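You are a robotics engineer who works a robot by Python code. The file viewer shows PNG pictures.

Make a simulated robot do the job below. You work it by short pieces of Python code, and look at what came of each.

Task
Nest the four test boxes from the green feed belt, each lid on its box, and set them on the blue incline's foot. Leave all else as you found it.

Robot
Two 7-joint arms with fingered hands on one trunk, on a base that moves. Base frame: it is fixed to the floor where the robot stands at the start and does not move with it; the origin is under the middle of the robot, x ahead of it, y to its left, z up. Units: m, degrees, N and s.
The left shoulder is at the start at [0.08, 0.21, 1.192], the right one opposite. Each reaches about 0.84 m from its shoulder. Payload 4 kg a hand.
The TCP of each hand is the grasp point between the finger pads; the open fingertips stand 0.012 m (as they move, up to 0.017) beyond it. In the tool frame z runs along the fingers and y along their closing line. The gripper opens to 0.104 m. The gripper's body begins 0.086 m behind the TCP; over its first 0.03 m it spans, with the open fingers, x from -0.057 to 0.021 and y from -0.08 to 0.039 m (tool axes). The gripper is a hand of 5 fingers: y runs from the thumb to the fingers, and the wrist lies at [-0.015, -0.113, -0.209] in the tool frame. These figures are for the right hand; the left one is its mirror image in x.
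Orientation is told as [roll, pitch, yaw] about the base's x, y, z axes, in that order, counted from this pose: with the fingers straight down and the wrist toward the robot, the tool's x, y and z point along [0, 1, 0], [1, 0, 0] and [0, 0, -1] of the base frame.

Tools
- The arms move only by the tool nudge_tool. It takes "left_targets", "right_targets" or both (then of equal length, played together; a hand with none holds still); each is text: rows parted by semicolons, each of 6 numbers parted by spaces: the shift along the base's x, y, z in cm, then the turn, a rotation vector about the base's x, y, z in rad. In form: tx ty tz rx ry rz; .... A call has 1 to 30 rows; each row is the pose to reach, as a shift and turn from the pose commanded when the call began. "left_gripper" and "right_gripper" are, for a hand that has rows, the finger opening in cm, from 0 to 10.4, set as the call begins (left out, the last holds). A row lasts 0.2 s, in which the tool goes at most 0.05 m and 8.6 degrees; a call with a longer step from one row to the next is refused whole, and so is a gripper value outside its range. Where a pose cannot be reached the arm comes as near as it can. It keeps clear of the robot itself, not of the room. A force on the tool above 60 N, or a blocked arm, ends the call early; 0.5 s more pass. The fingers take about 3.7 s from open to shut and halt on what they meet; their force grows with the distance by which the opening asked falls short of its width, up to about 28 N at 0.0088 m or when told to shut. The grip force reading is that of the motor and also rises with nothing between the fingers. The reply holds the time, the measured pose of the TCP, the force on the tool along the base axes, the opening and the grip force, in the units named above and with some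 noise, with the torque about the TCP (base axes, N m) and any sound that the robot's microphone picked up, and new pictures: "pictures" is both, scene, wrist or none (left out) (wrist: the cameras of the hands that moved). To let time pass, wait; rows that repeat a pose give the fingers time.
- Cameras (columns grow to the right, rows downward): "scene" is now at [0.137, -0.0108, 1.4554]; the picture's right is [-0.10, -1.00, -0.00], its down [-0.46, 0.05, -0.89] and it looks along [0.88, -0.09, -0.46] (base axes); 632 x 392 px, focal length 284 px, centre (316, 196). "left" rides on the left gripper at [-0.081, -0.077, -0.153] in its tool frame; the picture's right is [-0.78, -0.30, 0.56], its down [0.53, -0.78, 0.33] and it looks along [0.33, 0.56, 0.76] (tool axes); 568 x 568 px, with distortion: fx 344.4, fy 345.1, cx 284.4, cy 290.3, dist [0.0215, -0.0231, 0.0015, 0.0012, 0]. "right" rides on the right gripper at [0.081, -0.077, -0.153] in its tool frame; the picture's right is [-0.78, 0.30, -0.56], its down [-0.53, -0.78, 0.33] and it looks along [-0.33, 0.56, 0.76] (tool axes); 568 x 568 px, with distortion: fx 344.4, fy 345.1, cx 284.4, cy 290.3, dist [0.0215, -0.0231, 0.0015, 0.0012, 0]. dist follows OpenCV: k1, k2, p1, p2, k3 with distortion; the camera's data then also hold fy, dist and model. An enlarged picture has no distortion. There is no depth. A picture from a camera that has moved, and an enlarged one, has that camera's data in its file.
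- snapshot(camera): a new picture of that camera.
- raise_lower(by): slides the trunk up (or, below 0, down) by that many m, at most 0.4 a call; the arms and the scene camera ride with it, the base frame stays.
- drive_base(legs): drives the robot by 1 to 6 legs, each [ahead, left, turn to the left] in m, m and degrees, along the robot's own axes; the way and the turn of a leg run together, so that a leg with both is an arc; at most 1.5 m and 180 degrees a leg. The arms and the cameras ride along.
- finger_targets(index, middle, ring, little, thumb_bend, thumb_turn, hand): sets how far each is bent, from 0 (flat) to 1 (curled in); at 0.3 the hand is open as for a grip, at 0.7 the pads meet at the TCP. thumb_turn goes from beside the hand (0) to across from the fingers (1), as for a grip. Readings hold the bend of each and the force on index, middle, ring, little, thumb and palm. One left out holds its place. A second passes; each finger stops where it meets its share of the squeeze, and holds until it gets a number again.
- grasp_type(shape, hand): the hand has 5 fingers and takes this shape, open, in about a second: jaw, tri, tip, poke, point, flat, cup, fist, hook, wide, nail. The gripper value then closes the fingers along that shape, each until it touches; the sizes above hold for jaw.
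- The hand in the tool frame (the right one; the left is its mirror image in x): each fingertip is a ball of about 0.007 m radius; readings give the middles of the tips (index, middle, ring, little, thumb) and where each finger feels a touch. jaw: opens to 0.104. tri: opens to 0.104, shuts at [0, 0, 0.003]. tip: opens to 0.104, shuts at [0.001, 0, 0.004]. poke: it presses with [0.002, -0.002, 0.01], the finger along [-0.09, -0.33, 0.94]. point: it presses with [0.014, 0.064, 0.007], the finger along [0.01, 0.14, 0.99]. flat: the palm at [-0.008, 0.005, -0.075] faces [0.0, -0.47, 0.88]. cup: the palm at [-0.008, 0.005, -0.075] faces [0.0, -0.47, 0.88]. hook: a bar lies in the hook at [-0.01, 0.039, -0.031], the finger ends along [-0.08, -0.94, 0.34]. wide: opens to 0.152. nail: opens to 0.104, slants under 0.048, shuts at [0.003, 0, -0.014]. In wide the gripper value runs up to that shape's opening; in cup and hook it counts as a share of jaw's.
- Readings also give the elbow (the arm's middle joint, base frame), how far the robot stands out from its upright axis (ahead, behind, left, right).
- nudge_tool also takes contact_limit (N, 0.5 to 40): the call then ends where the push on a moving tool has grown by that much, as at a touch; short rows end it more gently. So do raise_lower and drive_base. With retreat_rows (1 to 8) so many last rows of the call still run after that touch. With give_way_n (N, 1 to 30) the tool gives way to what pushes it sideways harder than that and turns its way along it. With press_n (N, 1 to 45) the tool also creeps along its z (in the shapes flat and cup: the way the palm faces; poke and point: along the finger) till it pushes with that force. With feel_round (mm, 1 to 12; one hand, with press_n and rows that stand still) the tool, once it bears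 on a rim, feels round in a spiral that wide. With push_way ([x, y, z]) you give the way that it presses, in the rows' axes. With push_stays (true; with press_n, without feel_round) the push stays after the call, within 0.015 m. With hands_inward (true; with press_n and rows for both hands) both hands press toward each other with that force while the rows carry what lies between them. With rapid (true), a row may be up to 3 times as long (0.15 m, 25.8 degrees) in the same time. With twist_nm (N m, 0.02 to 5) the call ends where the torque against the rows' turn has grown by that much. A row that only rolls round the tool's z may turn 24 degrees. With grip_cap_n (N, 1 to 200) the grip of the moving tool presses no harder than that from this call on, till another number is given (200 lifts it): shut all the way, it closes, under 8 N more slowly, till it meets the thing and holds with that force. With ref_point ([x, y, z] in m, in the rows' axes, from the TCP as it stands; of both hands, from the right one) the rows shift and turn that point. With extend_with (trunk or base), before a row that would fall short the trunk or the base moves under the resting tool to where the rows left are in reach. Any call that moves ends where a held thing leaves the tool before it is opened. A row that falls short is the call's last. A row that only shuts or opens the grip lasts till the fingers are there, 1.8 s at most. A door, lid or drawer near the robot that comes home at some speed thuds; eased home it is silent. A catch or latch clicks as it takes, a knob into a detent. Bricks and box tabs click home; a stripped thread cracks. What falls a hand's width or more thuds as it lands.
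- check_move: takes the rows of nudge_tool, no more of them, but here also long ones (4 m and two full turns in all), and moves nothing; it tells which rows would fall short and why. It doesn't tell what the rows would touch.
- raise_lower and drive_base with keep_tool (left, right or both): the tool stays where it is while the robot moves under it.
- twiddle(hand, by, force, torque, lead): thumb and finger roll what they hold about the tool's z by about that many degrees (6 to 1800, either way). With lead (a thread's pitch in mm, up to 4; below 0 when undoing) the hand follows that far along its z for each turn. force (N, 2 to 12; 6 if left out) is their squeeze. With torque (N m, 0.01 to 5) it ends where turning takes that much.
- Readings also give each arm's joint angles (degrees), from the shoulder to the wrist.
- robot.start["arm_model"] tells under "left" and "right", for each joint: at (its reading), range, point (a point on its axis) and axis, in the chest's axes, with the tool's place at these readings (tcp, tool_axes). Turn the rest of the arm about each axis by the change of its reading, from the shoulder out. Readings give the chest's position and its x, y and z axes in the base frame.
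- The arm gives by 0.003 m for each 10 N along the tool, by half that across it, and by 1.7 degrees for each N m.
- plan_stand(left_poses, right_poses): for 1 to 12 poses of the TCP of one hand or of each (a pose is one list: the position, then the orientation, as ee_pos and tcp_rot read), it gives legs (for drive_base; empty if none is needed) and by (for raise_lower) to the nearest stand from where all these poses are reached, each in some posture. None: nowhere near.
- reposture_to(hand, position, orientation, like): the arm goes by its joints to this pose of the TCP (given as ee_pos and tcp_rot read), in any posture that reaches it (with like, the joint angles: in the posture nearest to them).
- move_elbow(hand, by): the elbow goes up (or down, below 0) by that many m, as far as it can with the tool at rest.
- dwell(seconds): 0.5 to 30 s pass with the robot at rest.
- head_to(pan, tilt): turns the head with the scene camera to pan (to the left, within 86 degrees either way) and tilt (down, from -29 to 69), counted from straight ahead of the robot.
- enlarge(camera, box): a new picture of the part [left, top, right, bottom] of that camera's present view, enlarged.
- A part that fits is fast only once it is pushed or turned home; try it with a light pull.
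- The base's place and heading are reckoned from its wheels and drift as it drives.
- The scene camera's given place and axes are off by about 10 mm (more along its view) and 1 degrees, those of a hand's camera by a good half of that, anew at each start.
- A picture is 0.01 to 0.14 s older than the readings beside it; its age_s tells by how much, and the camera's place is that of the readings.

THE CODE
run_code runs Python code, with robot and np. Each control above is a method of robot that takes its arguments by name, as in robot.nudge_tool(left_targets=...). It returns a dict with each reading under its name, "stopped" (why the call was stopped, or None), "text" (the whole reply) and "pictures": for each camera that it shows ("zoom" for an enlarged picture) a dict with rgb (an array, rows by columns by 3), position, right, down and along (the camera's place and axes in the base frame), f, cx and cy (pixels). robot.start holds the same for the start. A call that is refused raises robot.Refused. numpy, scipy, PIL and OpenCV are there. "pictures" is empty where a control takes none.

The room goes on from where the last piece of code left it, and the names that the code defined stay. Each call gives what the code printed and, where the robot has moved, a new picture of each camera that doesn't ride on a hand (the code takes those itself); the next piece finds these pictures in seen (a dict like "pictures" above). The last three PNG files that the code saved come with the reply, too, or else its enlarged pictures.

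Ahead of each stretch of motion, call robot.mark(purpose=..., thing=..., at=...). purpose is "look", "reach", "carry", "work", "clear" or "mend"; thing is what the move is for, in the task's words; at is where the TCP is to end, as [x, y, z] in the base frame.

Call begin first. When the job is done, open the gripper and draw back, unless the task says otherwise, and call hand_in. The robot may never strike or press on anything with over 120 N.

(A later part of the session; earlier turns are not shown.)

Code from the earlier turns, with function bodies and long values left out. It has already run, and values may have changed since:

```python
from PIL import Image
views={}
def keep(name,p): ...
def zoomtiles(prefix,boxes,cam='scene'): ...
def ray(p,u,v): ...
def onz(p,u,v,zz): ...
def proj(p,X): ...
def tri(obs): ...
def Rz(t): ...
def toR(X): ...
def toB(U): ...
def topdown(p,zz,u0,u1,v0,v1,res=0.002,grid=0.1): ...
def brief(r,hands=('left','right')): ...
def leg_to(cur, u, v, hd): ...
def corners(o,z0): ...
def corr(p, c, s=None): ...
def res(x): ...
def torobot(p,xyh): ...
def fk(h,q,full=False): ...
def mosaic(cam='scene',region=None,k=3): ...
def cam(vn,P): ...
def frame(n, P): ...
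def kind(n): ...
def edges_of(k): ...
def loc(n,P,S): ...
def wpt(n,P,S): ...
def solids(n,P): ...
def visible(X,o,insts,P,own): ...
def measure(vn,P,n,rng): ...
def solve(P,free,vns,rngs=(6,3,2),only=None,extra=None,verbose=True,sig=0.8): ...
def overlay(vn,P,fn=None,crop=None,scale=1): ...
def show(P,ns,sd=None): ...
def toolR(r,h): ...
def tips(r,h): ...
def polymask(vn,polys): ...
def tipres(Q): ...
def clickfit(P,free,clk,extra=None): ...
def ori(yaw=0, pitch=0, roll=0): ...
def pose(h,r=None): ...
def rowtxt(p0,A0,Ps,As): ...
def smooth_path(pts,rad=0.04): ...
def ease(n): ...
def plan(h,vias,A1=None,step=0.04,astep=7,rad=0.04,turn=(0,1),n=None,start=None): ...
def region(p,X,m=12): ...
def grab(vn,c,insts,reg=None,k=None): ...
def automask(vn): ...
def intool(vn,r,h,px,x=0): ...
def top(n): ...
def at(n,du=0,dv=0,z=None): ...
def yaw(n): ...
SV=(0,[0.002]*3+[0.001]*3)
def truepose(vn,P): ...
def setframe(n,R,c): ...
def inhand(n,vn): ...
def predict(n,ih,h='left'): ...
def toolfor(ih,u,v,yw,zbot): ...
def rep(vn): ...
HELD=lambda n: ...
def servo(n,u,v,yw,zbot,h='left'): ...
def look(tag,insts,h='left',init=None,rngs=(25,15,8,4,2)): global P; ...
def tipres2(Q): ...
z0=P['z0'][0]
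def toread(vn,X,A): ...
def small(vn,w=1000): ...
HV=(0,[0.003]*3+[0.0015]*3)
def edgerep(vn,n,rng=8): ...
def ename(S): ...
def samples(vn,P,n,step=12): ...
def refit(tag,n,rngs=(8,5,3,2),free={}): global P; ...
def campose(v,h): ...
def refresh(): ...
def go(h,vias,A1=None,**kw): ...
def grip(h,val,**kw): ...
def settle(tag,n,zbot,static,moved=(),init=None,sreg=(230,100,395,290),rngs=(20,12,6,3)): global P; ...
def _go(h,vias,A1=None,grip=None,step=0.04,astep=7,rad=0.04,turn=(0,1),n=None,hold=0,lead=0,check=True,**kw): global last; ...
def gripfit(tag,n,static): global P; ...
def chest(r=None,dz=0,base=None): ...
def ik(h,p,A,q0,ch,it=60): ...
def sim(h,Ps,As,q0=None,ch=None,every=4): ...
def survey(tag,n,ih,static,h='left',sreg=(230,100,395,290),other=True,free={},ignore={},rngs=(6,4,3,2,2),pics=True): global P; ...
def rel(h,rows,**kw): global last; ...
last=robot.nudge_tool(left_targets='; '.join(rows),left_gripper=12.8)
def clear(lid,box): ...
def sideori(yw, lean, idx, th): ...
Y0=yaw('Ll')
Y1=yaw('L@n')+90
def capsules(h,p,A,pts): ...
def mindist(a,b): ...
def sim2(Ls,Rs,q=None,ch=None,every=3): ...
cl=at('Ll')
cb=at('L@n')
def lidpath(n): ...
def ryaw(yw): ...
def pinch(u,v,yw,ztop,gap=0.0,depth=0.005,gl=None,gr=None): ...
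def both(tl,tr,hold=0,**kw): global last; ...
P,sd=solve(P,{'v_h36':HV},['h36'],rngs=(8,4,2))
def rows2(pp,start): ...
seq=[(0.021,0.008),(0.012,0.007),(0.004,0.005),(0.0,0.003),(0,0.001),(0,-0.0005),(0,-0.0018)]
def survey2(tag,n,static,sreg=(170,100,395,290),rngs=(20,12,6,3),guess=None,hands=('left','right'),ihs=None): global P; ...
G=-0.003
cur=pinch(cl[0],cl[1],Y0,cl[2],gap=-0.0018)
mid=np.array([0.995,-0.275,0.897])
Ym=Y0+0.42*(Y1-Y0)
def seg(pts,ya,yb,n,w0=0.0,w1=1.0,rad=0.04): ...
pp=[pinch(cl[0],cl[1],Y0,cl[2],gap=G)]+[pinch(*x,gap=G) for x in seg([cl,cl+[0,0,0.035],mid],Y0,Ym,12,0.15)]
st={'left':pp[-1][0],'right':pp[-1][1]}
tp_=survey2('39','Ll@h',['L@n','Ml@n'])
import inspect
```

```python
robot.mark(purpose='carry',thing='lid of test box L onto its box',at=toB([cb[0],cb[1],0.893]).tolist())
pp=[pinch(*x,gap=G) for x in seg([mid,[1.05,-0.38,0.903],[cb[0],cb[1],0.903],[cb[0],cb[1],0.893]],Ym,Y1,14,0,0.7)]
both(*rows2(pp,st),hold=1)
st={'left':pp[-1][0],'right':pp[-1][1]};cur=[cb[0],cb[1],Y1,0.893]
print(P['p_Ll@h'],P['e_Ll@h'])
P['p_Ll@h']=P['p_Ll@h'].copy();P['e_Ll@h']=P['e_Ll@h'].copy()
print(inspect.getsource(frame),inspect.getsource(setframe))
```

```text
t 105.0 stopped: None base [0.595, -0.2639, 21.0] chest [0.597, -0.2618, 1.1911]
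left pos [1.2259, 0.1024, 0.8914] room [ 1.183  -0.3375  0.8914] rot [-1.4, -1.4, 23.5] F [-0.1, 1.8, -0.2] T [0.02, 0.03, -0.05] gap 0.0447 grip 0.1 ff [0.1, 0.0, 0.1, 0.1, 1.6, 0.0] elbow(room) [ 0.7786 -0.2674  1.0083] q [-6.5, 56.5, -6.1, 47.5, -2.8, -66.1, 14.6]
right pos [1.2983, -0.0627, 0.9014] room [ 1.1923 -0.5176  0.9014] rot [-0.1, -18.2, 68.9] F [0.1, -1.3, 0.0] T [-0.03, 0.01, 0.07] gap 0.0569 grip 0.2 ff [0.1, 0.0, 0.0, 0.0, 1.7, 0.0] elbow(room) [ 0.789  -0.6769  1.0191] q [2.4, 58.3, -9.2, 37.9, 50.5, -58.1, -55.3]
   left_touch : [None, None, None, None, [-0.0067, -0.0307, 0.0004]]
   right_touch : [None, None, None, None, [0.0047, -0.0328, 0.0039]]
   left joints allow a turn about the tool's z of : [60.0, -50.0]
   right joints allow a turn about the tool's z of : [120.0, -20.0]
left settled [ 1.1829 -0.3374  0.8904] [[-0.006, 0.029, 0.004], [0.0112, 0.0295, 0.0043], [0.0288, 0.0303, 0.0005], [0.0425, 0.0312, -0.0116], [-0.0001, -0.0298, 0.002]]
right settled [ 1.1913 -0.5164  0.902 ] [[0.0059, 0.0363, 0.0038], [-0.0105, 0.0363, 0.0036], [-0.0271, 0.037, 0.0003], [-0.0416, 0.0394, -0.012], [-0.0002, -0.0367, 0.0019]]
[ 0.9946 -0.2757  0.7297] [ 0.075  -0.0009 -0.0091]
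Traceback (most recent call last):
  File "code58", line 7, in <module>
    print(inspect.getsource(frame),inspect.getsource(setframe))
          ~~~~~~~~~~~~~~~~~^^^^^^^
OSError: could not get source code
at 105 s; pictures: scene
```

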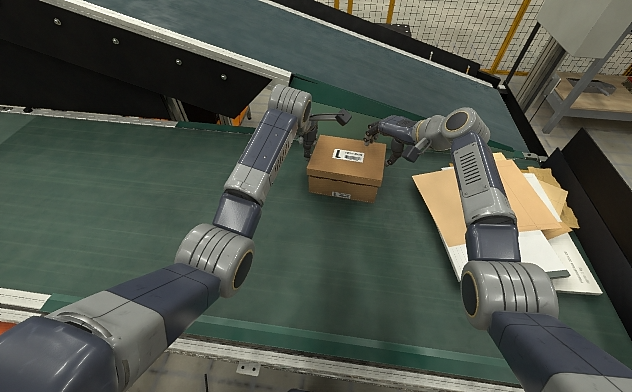

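```python
P['p_Ll@h']=np.array([cb[0],cb[1],np.radians(Y1)]);P['e_Ll@h']=np.array([0.070,0,0])
T=survey2('40','Ll@h',['L@n'],sreg=(280,100,420,220))
clear('Ll@h','L@n')
```

```text
L40 {'Ll@h': (42, 0.1)}
R40 {'L@n': (48, 0.13), 'Ll@h': (70, 0.12)}
s40 {'L@n': (59, 0.18), 'Ll@h': (69, 0.07)}
Ll@h uv [ 1.1736 -0.4436] yaw 85.66 dims [187.9 151.9  21.4] zbot 0.8710 tilt [-0.7   4.26] 
L40 Ll@h Ft(11)0.0 FLv(5)-0.3 Rt(12)-0.0 Lt(7)-0.1 Lb(7)0.6
R40 Ll@h Ft(11)-0.0 FLv(8)-0.2 Rt(11)-0.0 Nt(6)-0.3 Nb(5)0.4 Lt(16)0.1 Lb(6)-0.1 NLv(7)0.3
s40 Ll@h Ft(9)-0.0 FLv(3)-0.0 Rt(13)0.1 Nt(9)-0.1 Lt(16)-0.0 Lb(16)0.1 NLv(3)0.1
L40 true-read (mm) [-0.1631 -0.5025  0.8533] deg [-0.006  -0.0508 -0.0257]
left tips in the thing (mm) [[103.2, -29.3, 21.0], [120.4, -27.8, 20.6], [137.9, -26.1, 24.3], [151.6, -24.2, 36.2], [102.0, 29.7, 17.3]]
R40 true-read (mm) [0.2284 1.1746 1.7219] deg [-0.0565 -0.0283  0.0461]
right tips in the thing (mm) [[-38.8, -37.3, 42.5], [-48.9, -50.2, 43.5], [-59.3, -62.9, 47.6], [-69.6, -72.5, 60.7], [-97.7, -1.3, 17.8]]
play at FL FR NR NL: across [ 1.43  0.57 -3.21  5.21] along [ 0.52 -2.69  5.13  1.92] height [11.58  0.9   4.13 14.82]
at 105 s; pictures: x.png, hands.png, ov_s40.png
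```

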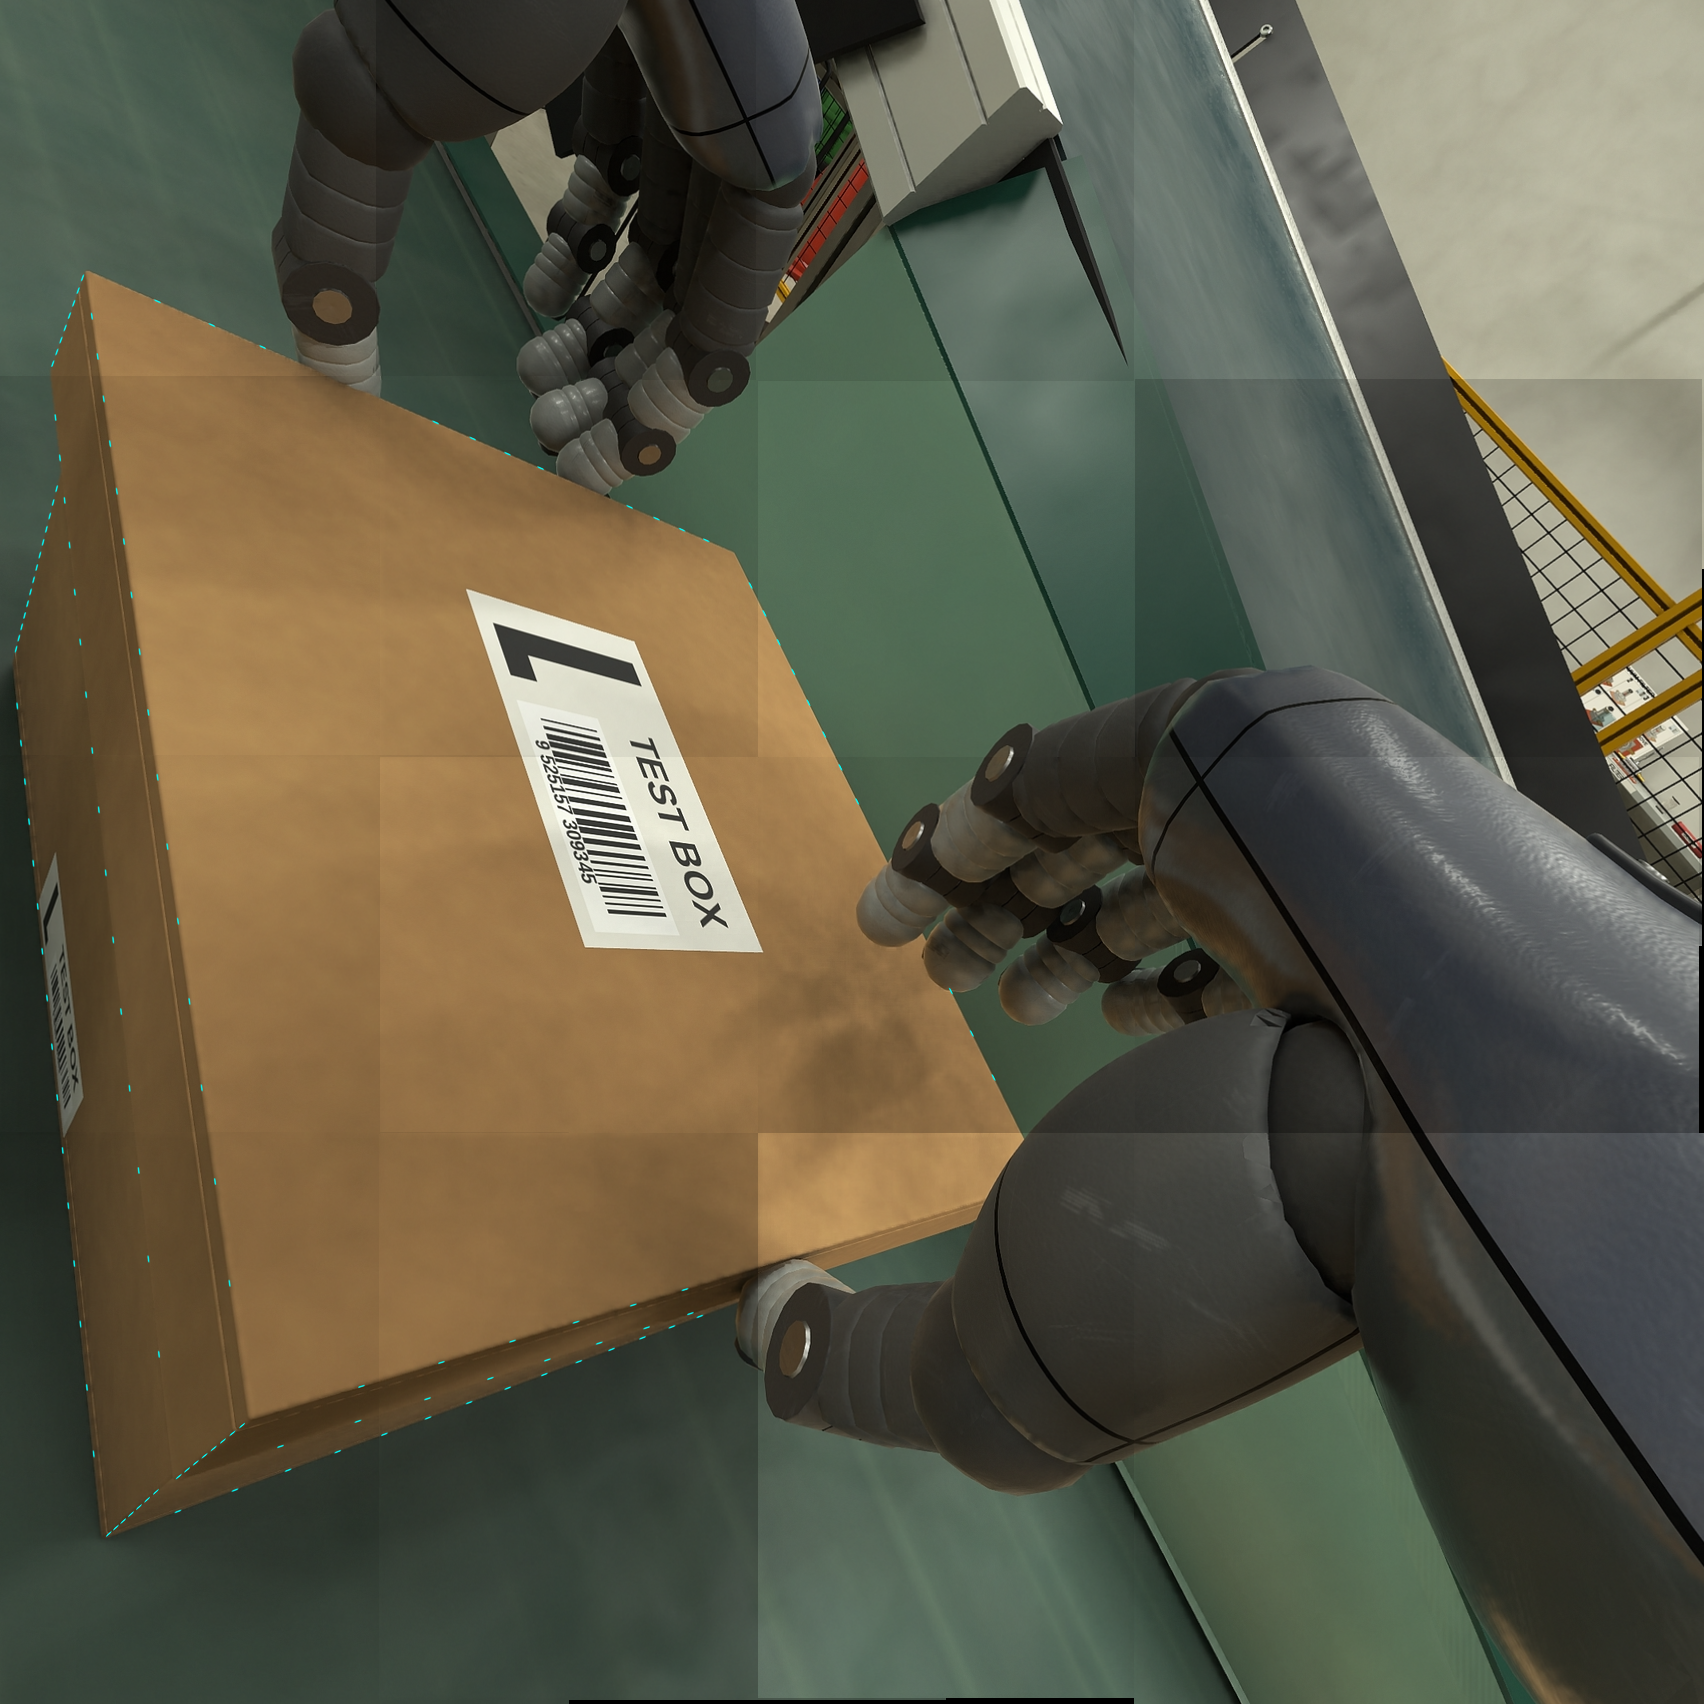

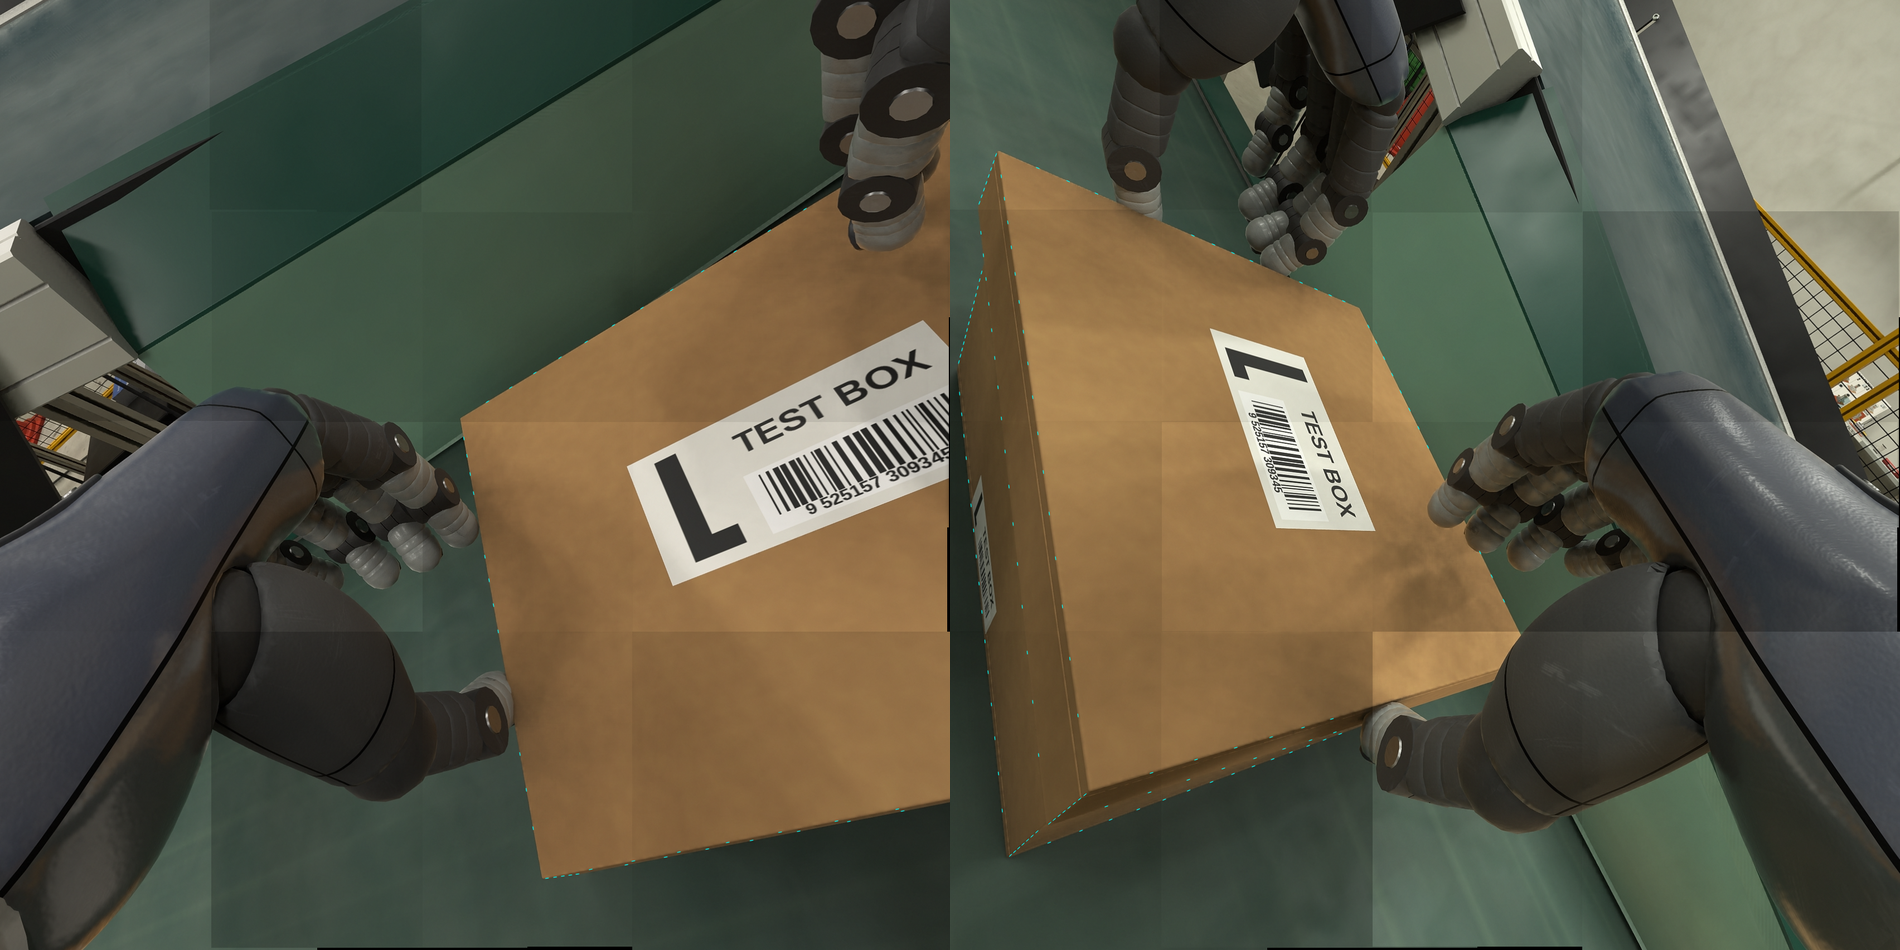

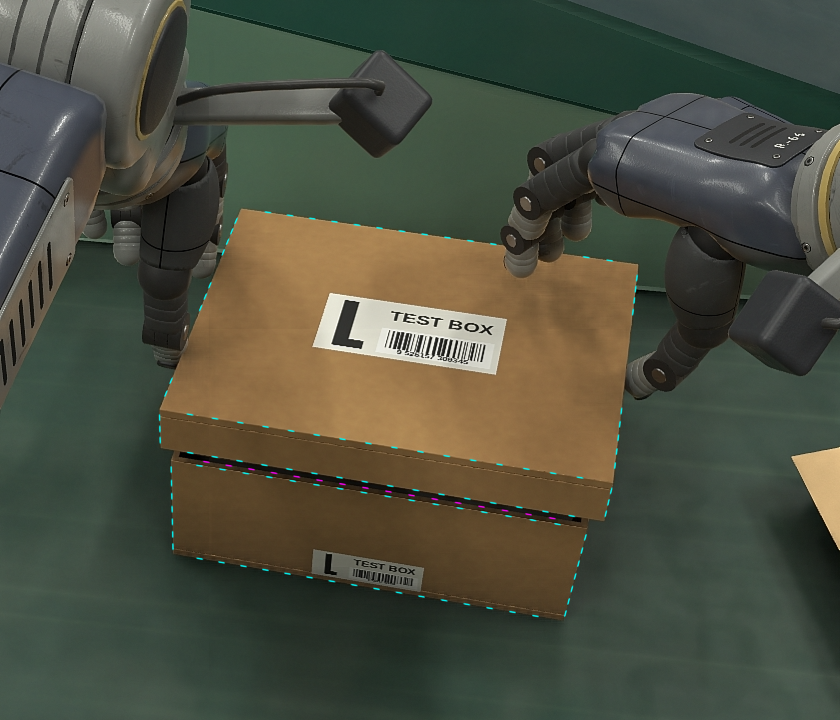

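```python
def rtxt(rows):
    out=[]
    for r in rows:
        r=list(r)+[0]*(6-len(r));d=toB(np.array(r[:3],float))/10;w=toB(np.radians(np.array(r[3:],float)))
        out.append(' '.join('%.4f'%x for x in [*d,*w]))
    return '; '.join(out)
robot.mark(purpose='carry',thing='lid of test box L onto its box',at=toB([cb[0],cb[1],0.89]).tolist())
dl=np.array([2.0,0.65,1.5]);dr=np.array([6.0,3.3,-1.5])
both(rtxt([dl*[.5,.2,.8],dl]),rtxt([dr*[.5,.6,.3],dr]),hold=0)
P['p_Ll@h']=np.array([cb[0]+0.0015,cb[1],np.radians(Y1)]);P['e_Ll@h'][1]=0
T=survey2('41','Ll@h',['L@n'],sreg=(280,100,420,220))
clear('Ll@h','L@n')
```

```text
t 105.8 stopped: None base [0.595, -0.2639, 21.0] chest [0.5971, -0.2617, 1.1911]
left pos [1.2275, 0.1051, 0.8918] room [ 1.1854 -0.3356  0.8918] rot [-1.4, -1.4, 23.5] F [-0.1, 2.2, -0.1] T [0.01, 0.03, -0.02] gap 0.0437 grip 0.0 ff [0.5, 0.0, 0.0, 0.0, 1.7, 0.1] elbow(room) [ 0.779  -0.2712  1.0102] q [-6.4, 56.8, -6.1, 47.1, -2.8, -66.1, 14.5]
right pos [1.303, -0.0572, 0.9009] room [ 1.1987 -0.5141  0.9009] rot [0.0, -18.2, 68.8] F [0.8, -2.2, -0.3] T [-0.02, -0.04, 0.07] gap 0.0592 grip 0.1 ff [0.1, 0.0, 0.0, 0.0, 2.8, 0.1] elbow(room) [ 0.7932 -0.6751  1.024 ] q [1.7, 59.9, -9.0, 34.6, 51.1, -56.8, -56.5]
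   left_touch : [[-0.012, 0.0277, 0.0063], None, None, None, [-0.006, -0.0311, 0.0016]]
   right_touch : [None, None, None, None, [0.0042, -0.0348, 0.0047]]
   left joints allow a turn about the tool's z of : [60.0, -50.0]
   right joints allow a turn about the tool's z of : [120.0, -20.0]
left settled [ 1.1853 -0.335   0.8929] [[-0.006, 0.029, 0.004], [0.0112, 0.0295, 0.0043], [0.0288, 0.0303, 0.0005], [0.0425, 0.0312, -0.0116], [-0.0009, -0.0299, 0.0026]]
right settled [ 1.1991 -0.5128  0.8996] [[0.0059, 0.0363, 0.0038], [-0.0105, 0.0363, 0.0036], [-0.0271, 0.037, 0.0003], [-0.0416, 0.0394, -0.012], [0.0001, -0.0375, 0.0031]]
L41 {'Ll@h': (29, 0.04)}
R41 {'L@n': (35, 0.27), 'Ll@h': (47, 0.29)}
s41 {'L@n': (62, 0.41), 'Ll@h': (67, 0.1)}
Ll@h uv [ 1.1756 -0.4407] yaw 87.02 dims [187.9 151.9  21.4] zbot 0.8709 tilt [0.17 4.56] 
L41 Ll@h Ft(10)-0.0 Rt(12)-0.0 Lt(7)-0.0
R41 Ll@h Ft(11)-0.6 Rt(12)0.6 Nt(6)-0.1 Nb(1)-0.4 Lt(16)0.1 NLv(3)4.4
s41 Ll@h Ft(8)-0.1 FLv(3)-0.4 Rt(13)0.0 Nt(8)-0.3 Lt(16)-0.2 Lb(16)-0.0 NLv(3)-0.2
L41 true-read (mm) [-1.6041 -1.3382  0.3055] deg [-0.0568  0.0096 -0.076 ]
left tips in the thing (mm) [[101.4, -30.5, 21.7], [118.6, -29.4, 20.9], [136.3, -28.2, 24.3], [150.2, -26.5, 36.0], [100.8, 28.4, 17.0]]
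R41 true-read (mm) [-1.5257  1.4383  2.2908] deg [-0.0392  0.2544  0.0666]
right tips in the thing (mm) [[-37.9, -40.2, 41.9], [-48.2, -52.9, 43.1], [-58.9, -65.3, 47.4], [-69.2, -74.6, 60.6], [-96.3, -2.4, 16.6]]
play at FL FR NR NL: across [1.6  0.36 0.79 1.18] along [1.77 2.1  0.41 0.74] height [13.43  1.79  2.01 13.65]
at 106 s; pictures: scene, x.png, hands.png, ov_s41.png
```

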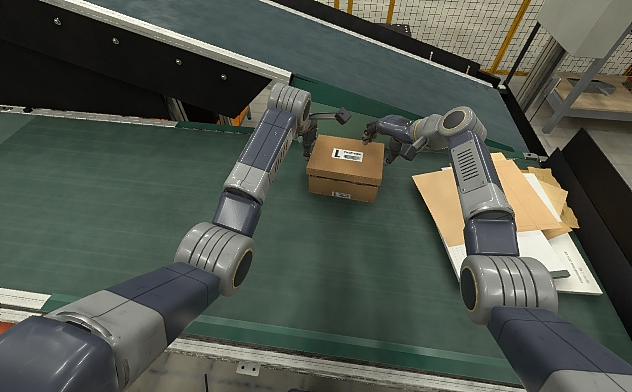

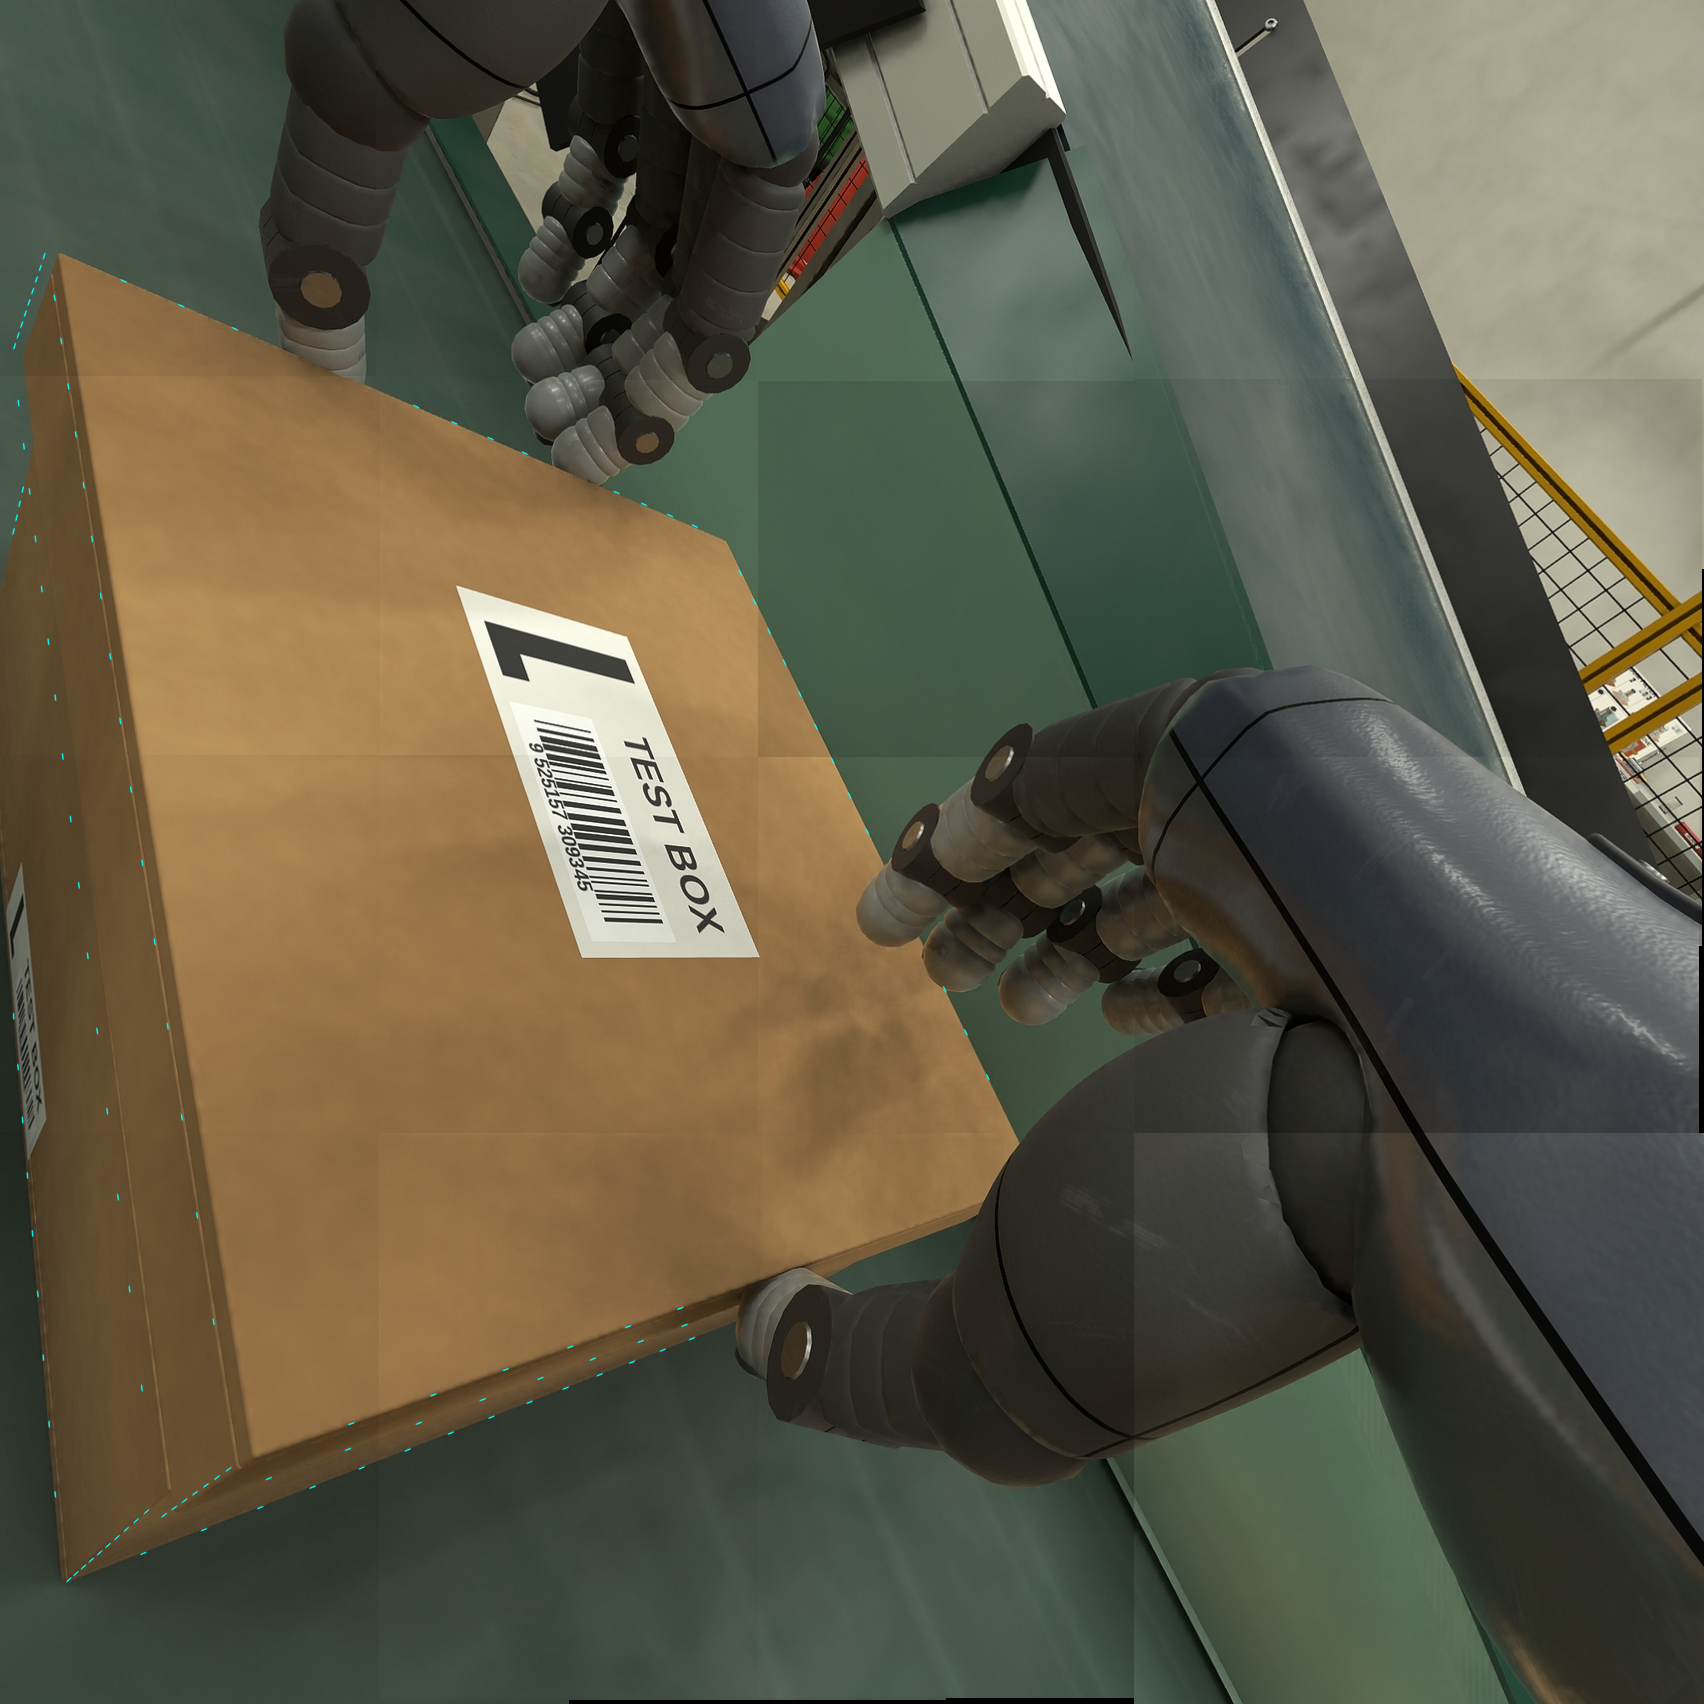

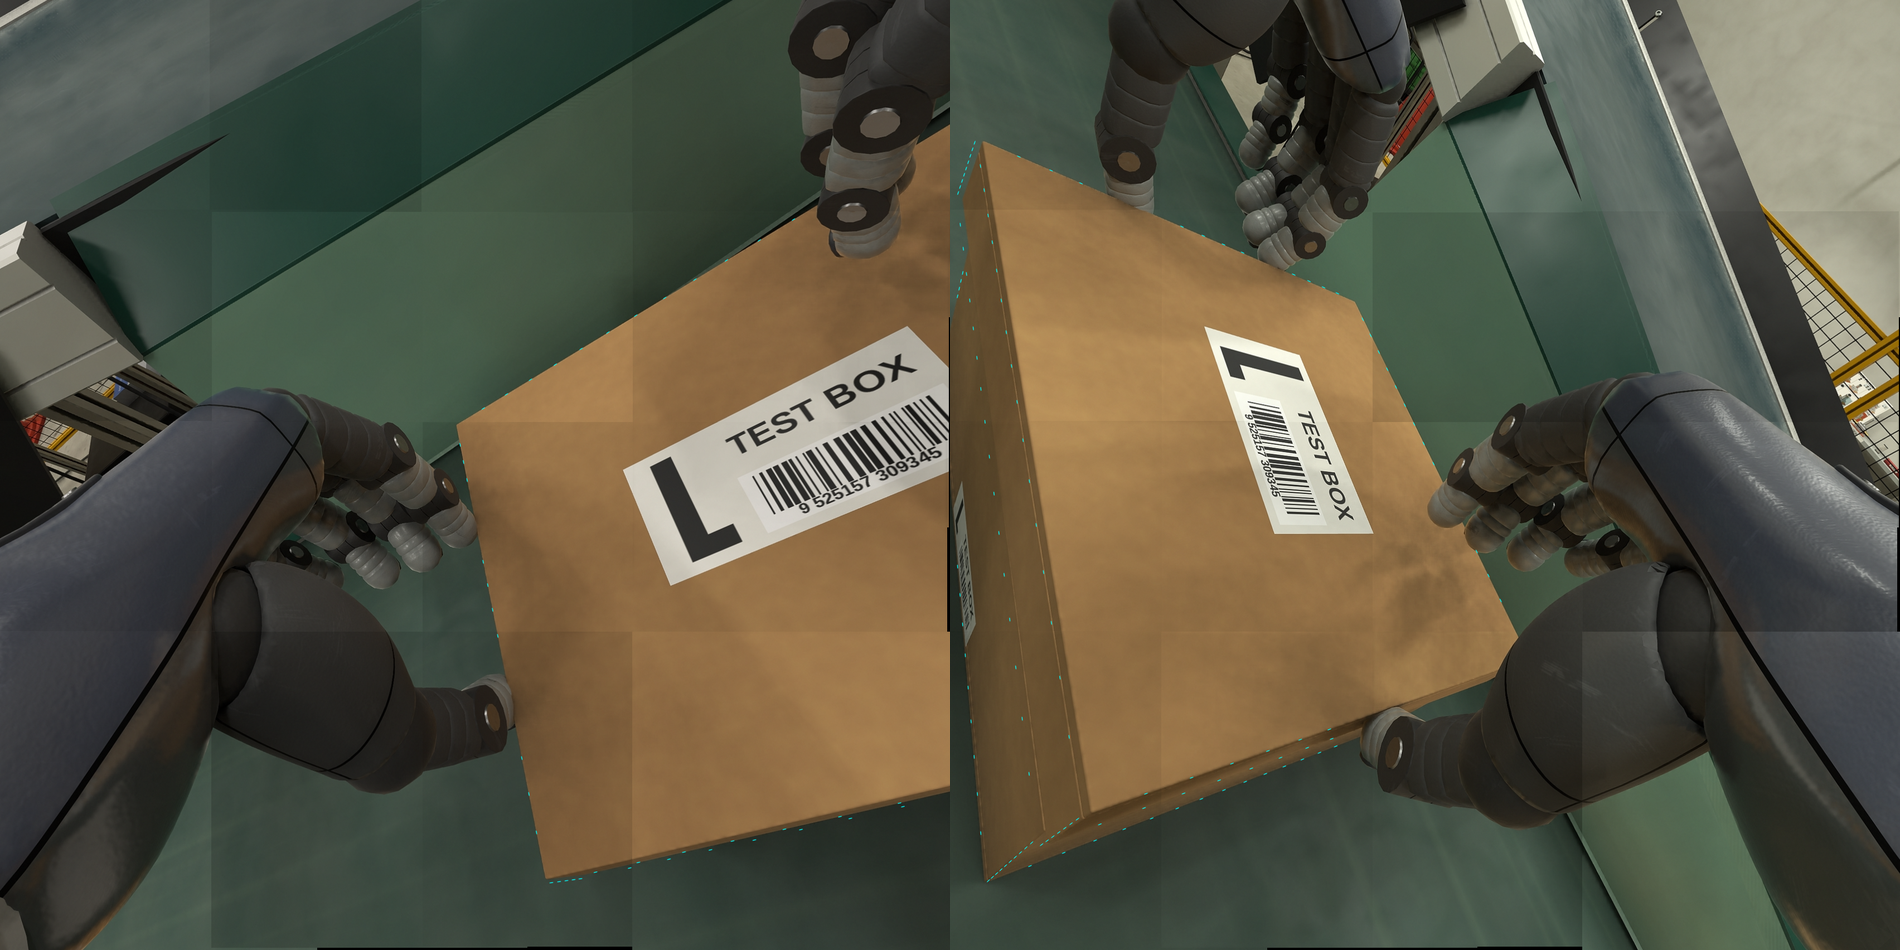

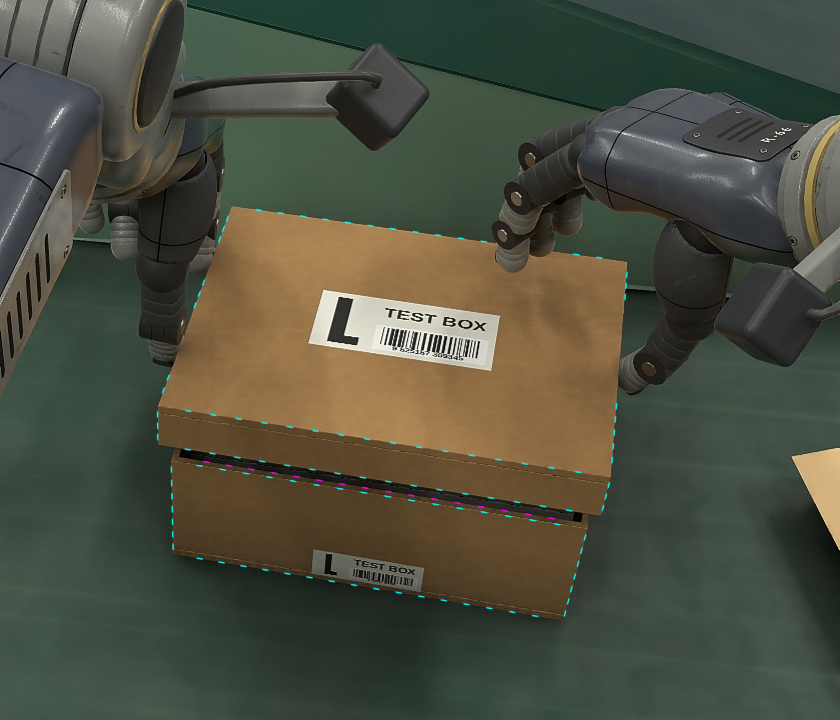

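```python
P['v_L41']=P['v_L40'].copy();P['v_R41']=P['v_R40'].copy();P['v_s41']=P['v_s40'].copy()
P['p_Ll@h']=np.array([cb[0]+0.0015,-0.4409,np.radians(87.0)]);P['e_Ll@h']=np.array([0.070,0.002,np.radians(4.5)])
vs=['L41','R41','s41']
P,sd=solve(P,{'v_s41':SV},['s41'],rngs=(4,3,2),only=['L@n'],verbose=False)
P,sd=solve(P,HELD('Ll@h'),['s41'],rngs=(6,4),only=['Ll@h'],verbose=False);show(P,['Ll@h'])
for vn in vs[:2]: P,sd=solve(P,{'v_'+vn:HV},[vn],rngs=(8,5,3),verbose=False)
P,sd=solve(P,{**{'v_'+v:(SV if v[0]=='s' else HV) for v in vs},**HELD('Ll@h')},vs,rngs=(5,4,3,2));show(P,['Ll@h'])
for vn in vs: edgerep(vn,'Ll@h',5);edgerep(vn,'L@n',5)
rep('L41');rep('R41')
clear('Ll@h','L@n')
overlay('R41',P,'ov.png')
```

```text
Ll@h uv [ 1.1769 -0.4406] yaw 87.08 dims [187.9 151.9  21.4] zbot 0.8696 tilt [0.32 4.56] 
L41 {'Ll@h': (29, 0.04)}
R41 {'L@n': (22, 0.3), 'Ll@h': (47, 0.28)}
s41 {'L@n': (62, 0.35), 'Ll@h': (67, 0.07)}
Ll@h uv [ 1.176  -0.4408] yaw 86.95 dims [187.9 151.9  21.4] zbot 0.8705 tilt [0.17 4.56] 
L41 Ll@h Ft(10)-0.0 Rt(12)0.0 Lt(7)-0.0
R41 Ll@h Ft(11)-0.7 Rt(12)0.6 Nt(6)-0.1 Nb(1)-0.4 Lt(16)0.1 NLv(3)4.3
R41 L@n Rb(14)-0.4 Nb(8)-1.7 NRv(7)0.8 NLv(3)-3.7
s41 Ll@h Ft(8)-0.0 FLv(3)-0.4 Rt(13)-0.0 Nt(8)-0.2 Lt(16)-0.1 Lb(16)0.0 NLv(3)-0.0
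s41 L@n Nt(16)0.7 Nb(16)-0.3 NRv(7)0.4 Nti(16)-0.4 NLv(7)-0.0
L41 true-read (mm) [-1.1015 -1.3848 -0.0643] deg [-0.0541  0.0143 -0.1364]
R41 true-read (mm) [-1.2227  1.3848  1.8981] deg [-0.0395  0.241  -0.0061]
play at FL FR NR NL: across [1.1  0.86 1.07 0.9 ] along [1.86 2.   0.51 0.66] height [13.03  1.41  1.64 13.26]
at 106 s; pictures: ov.png
```

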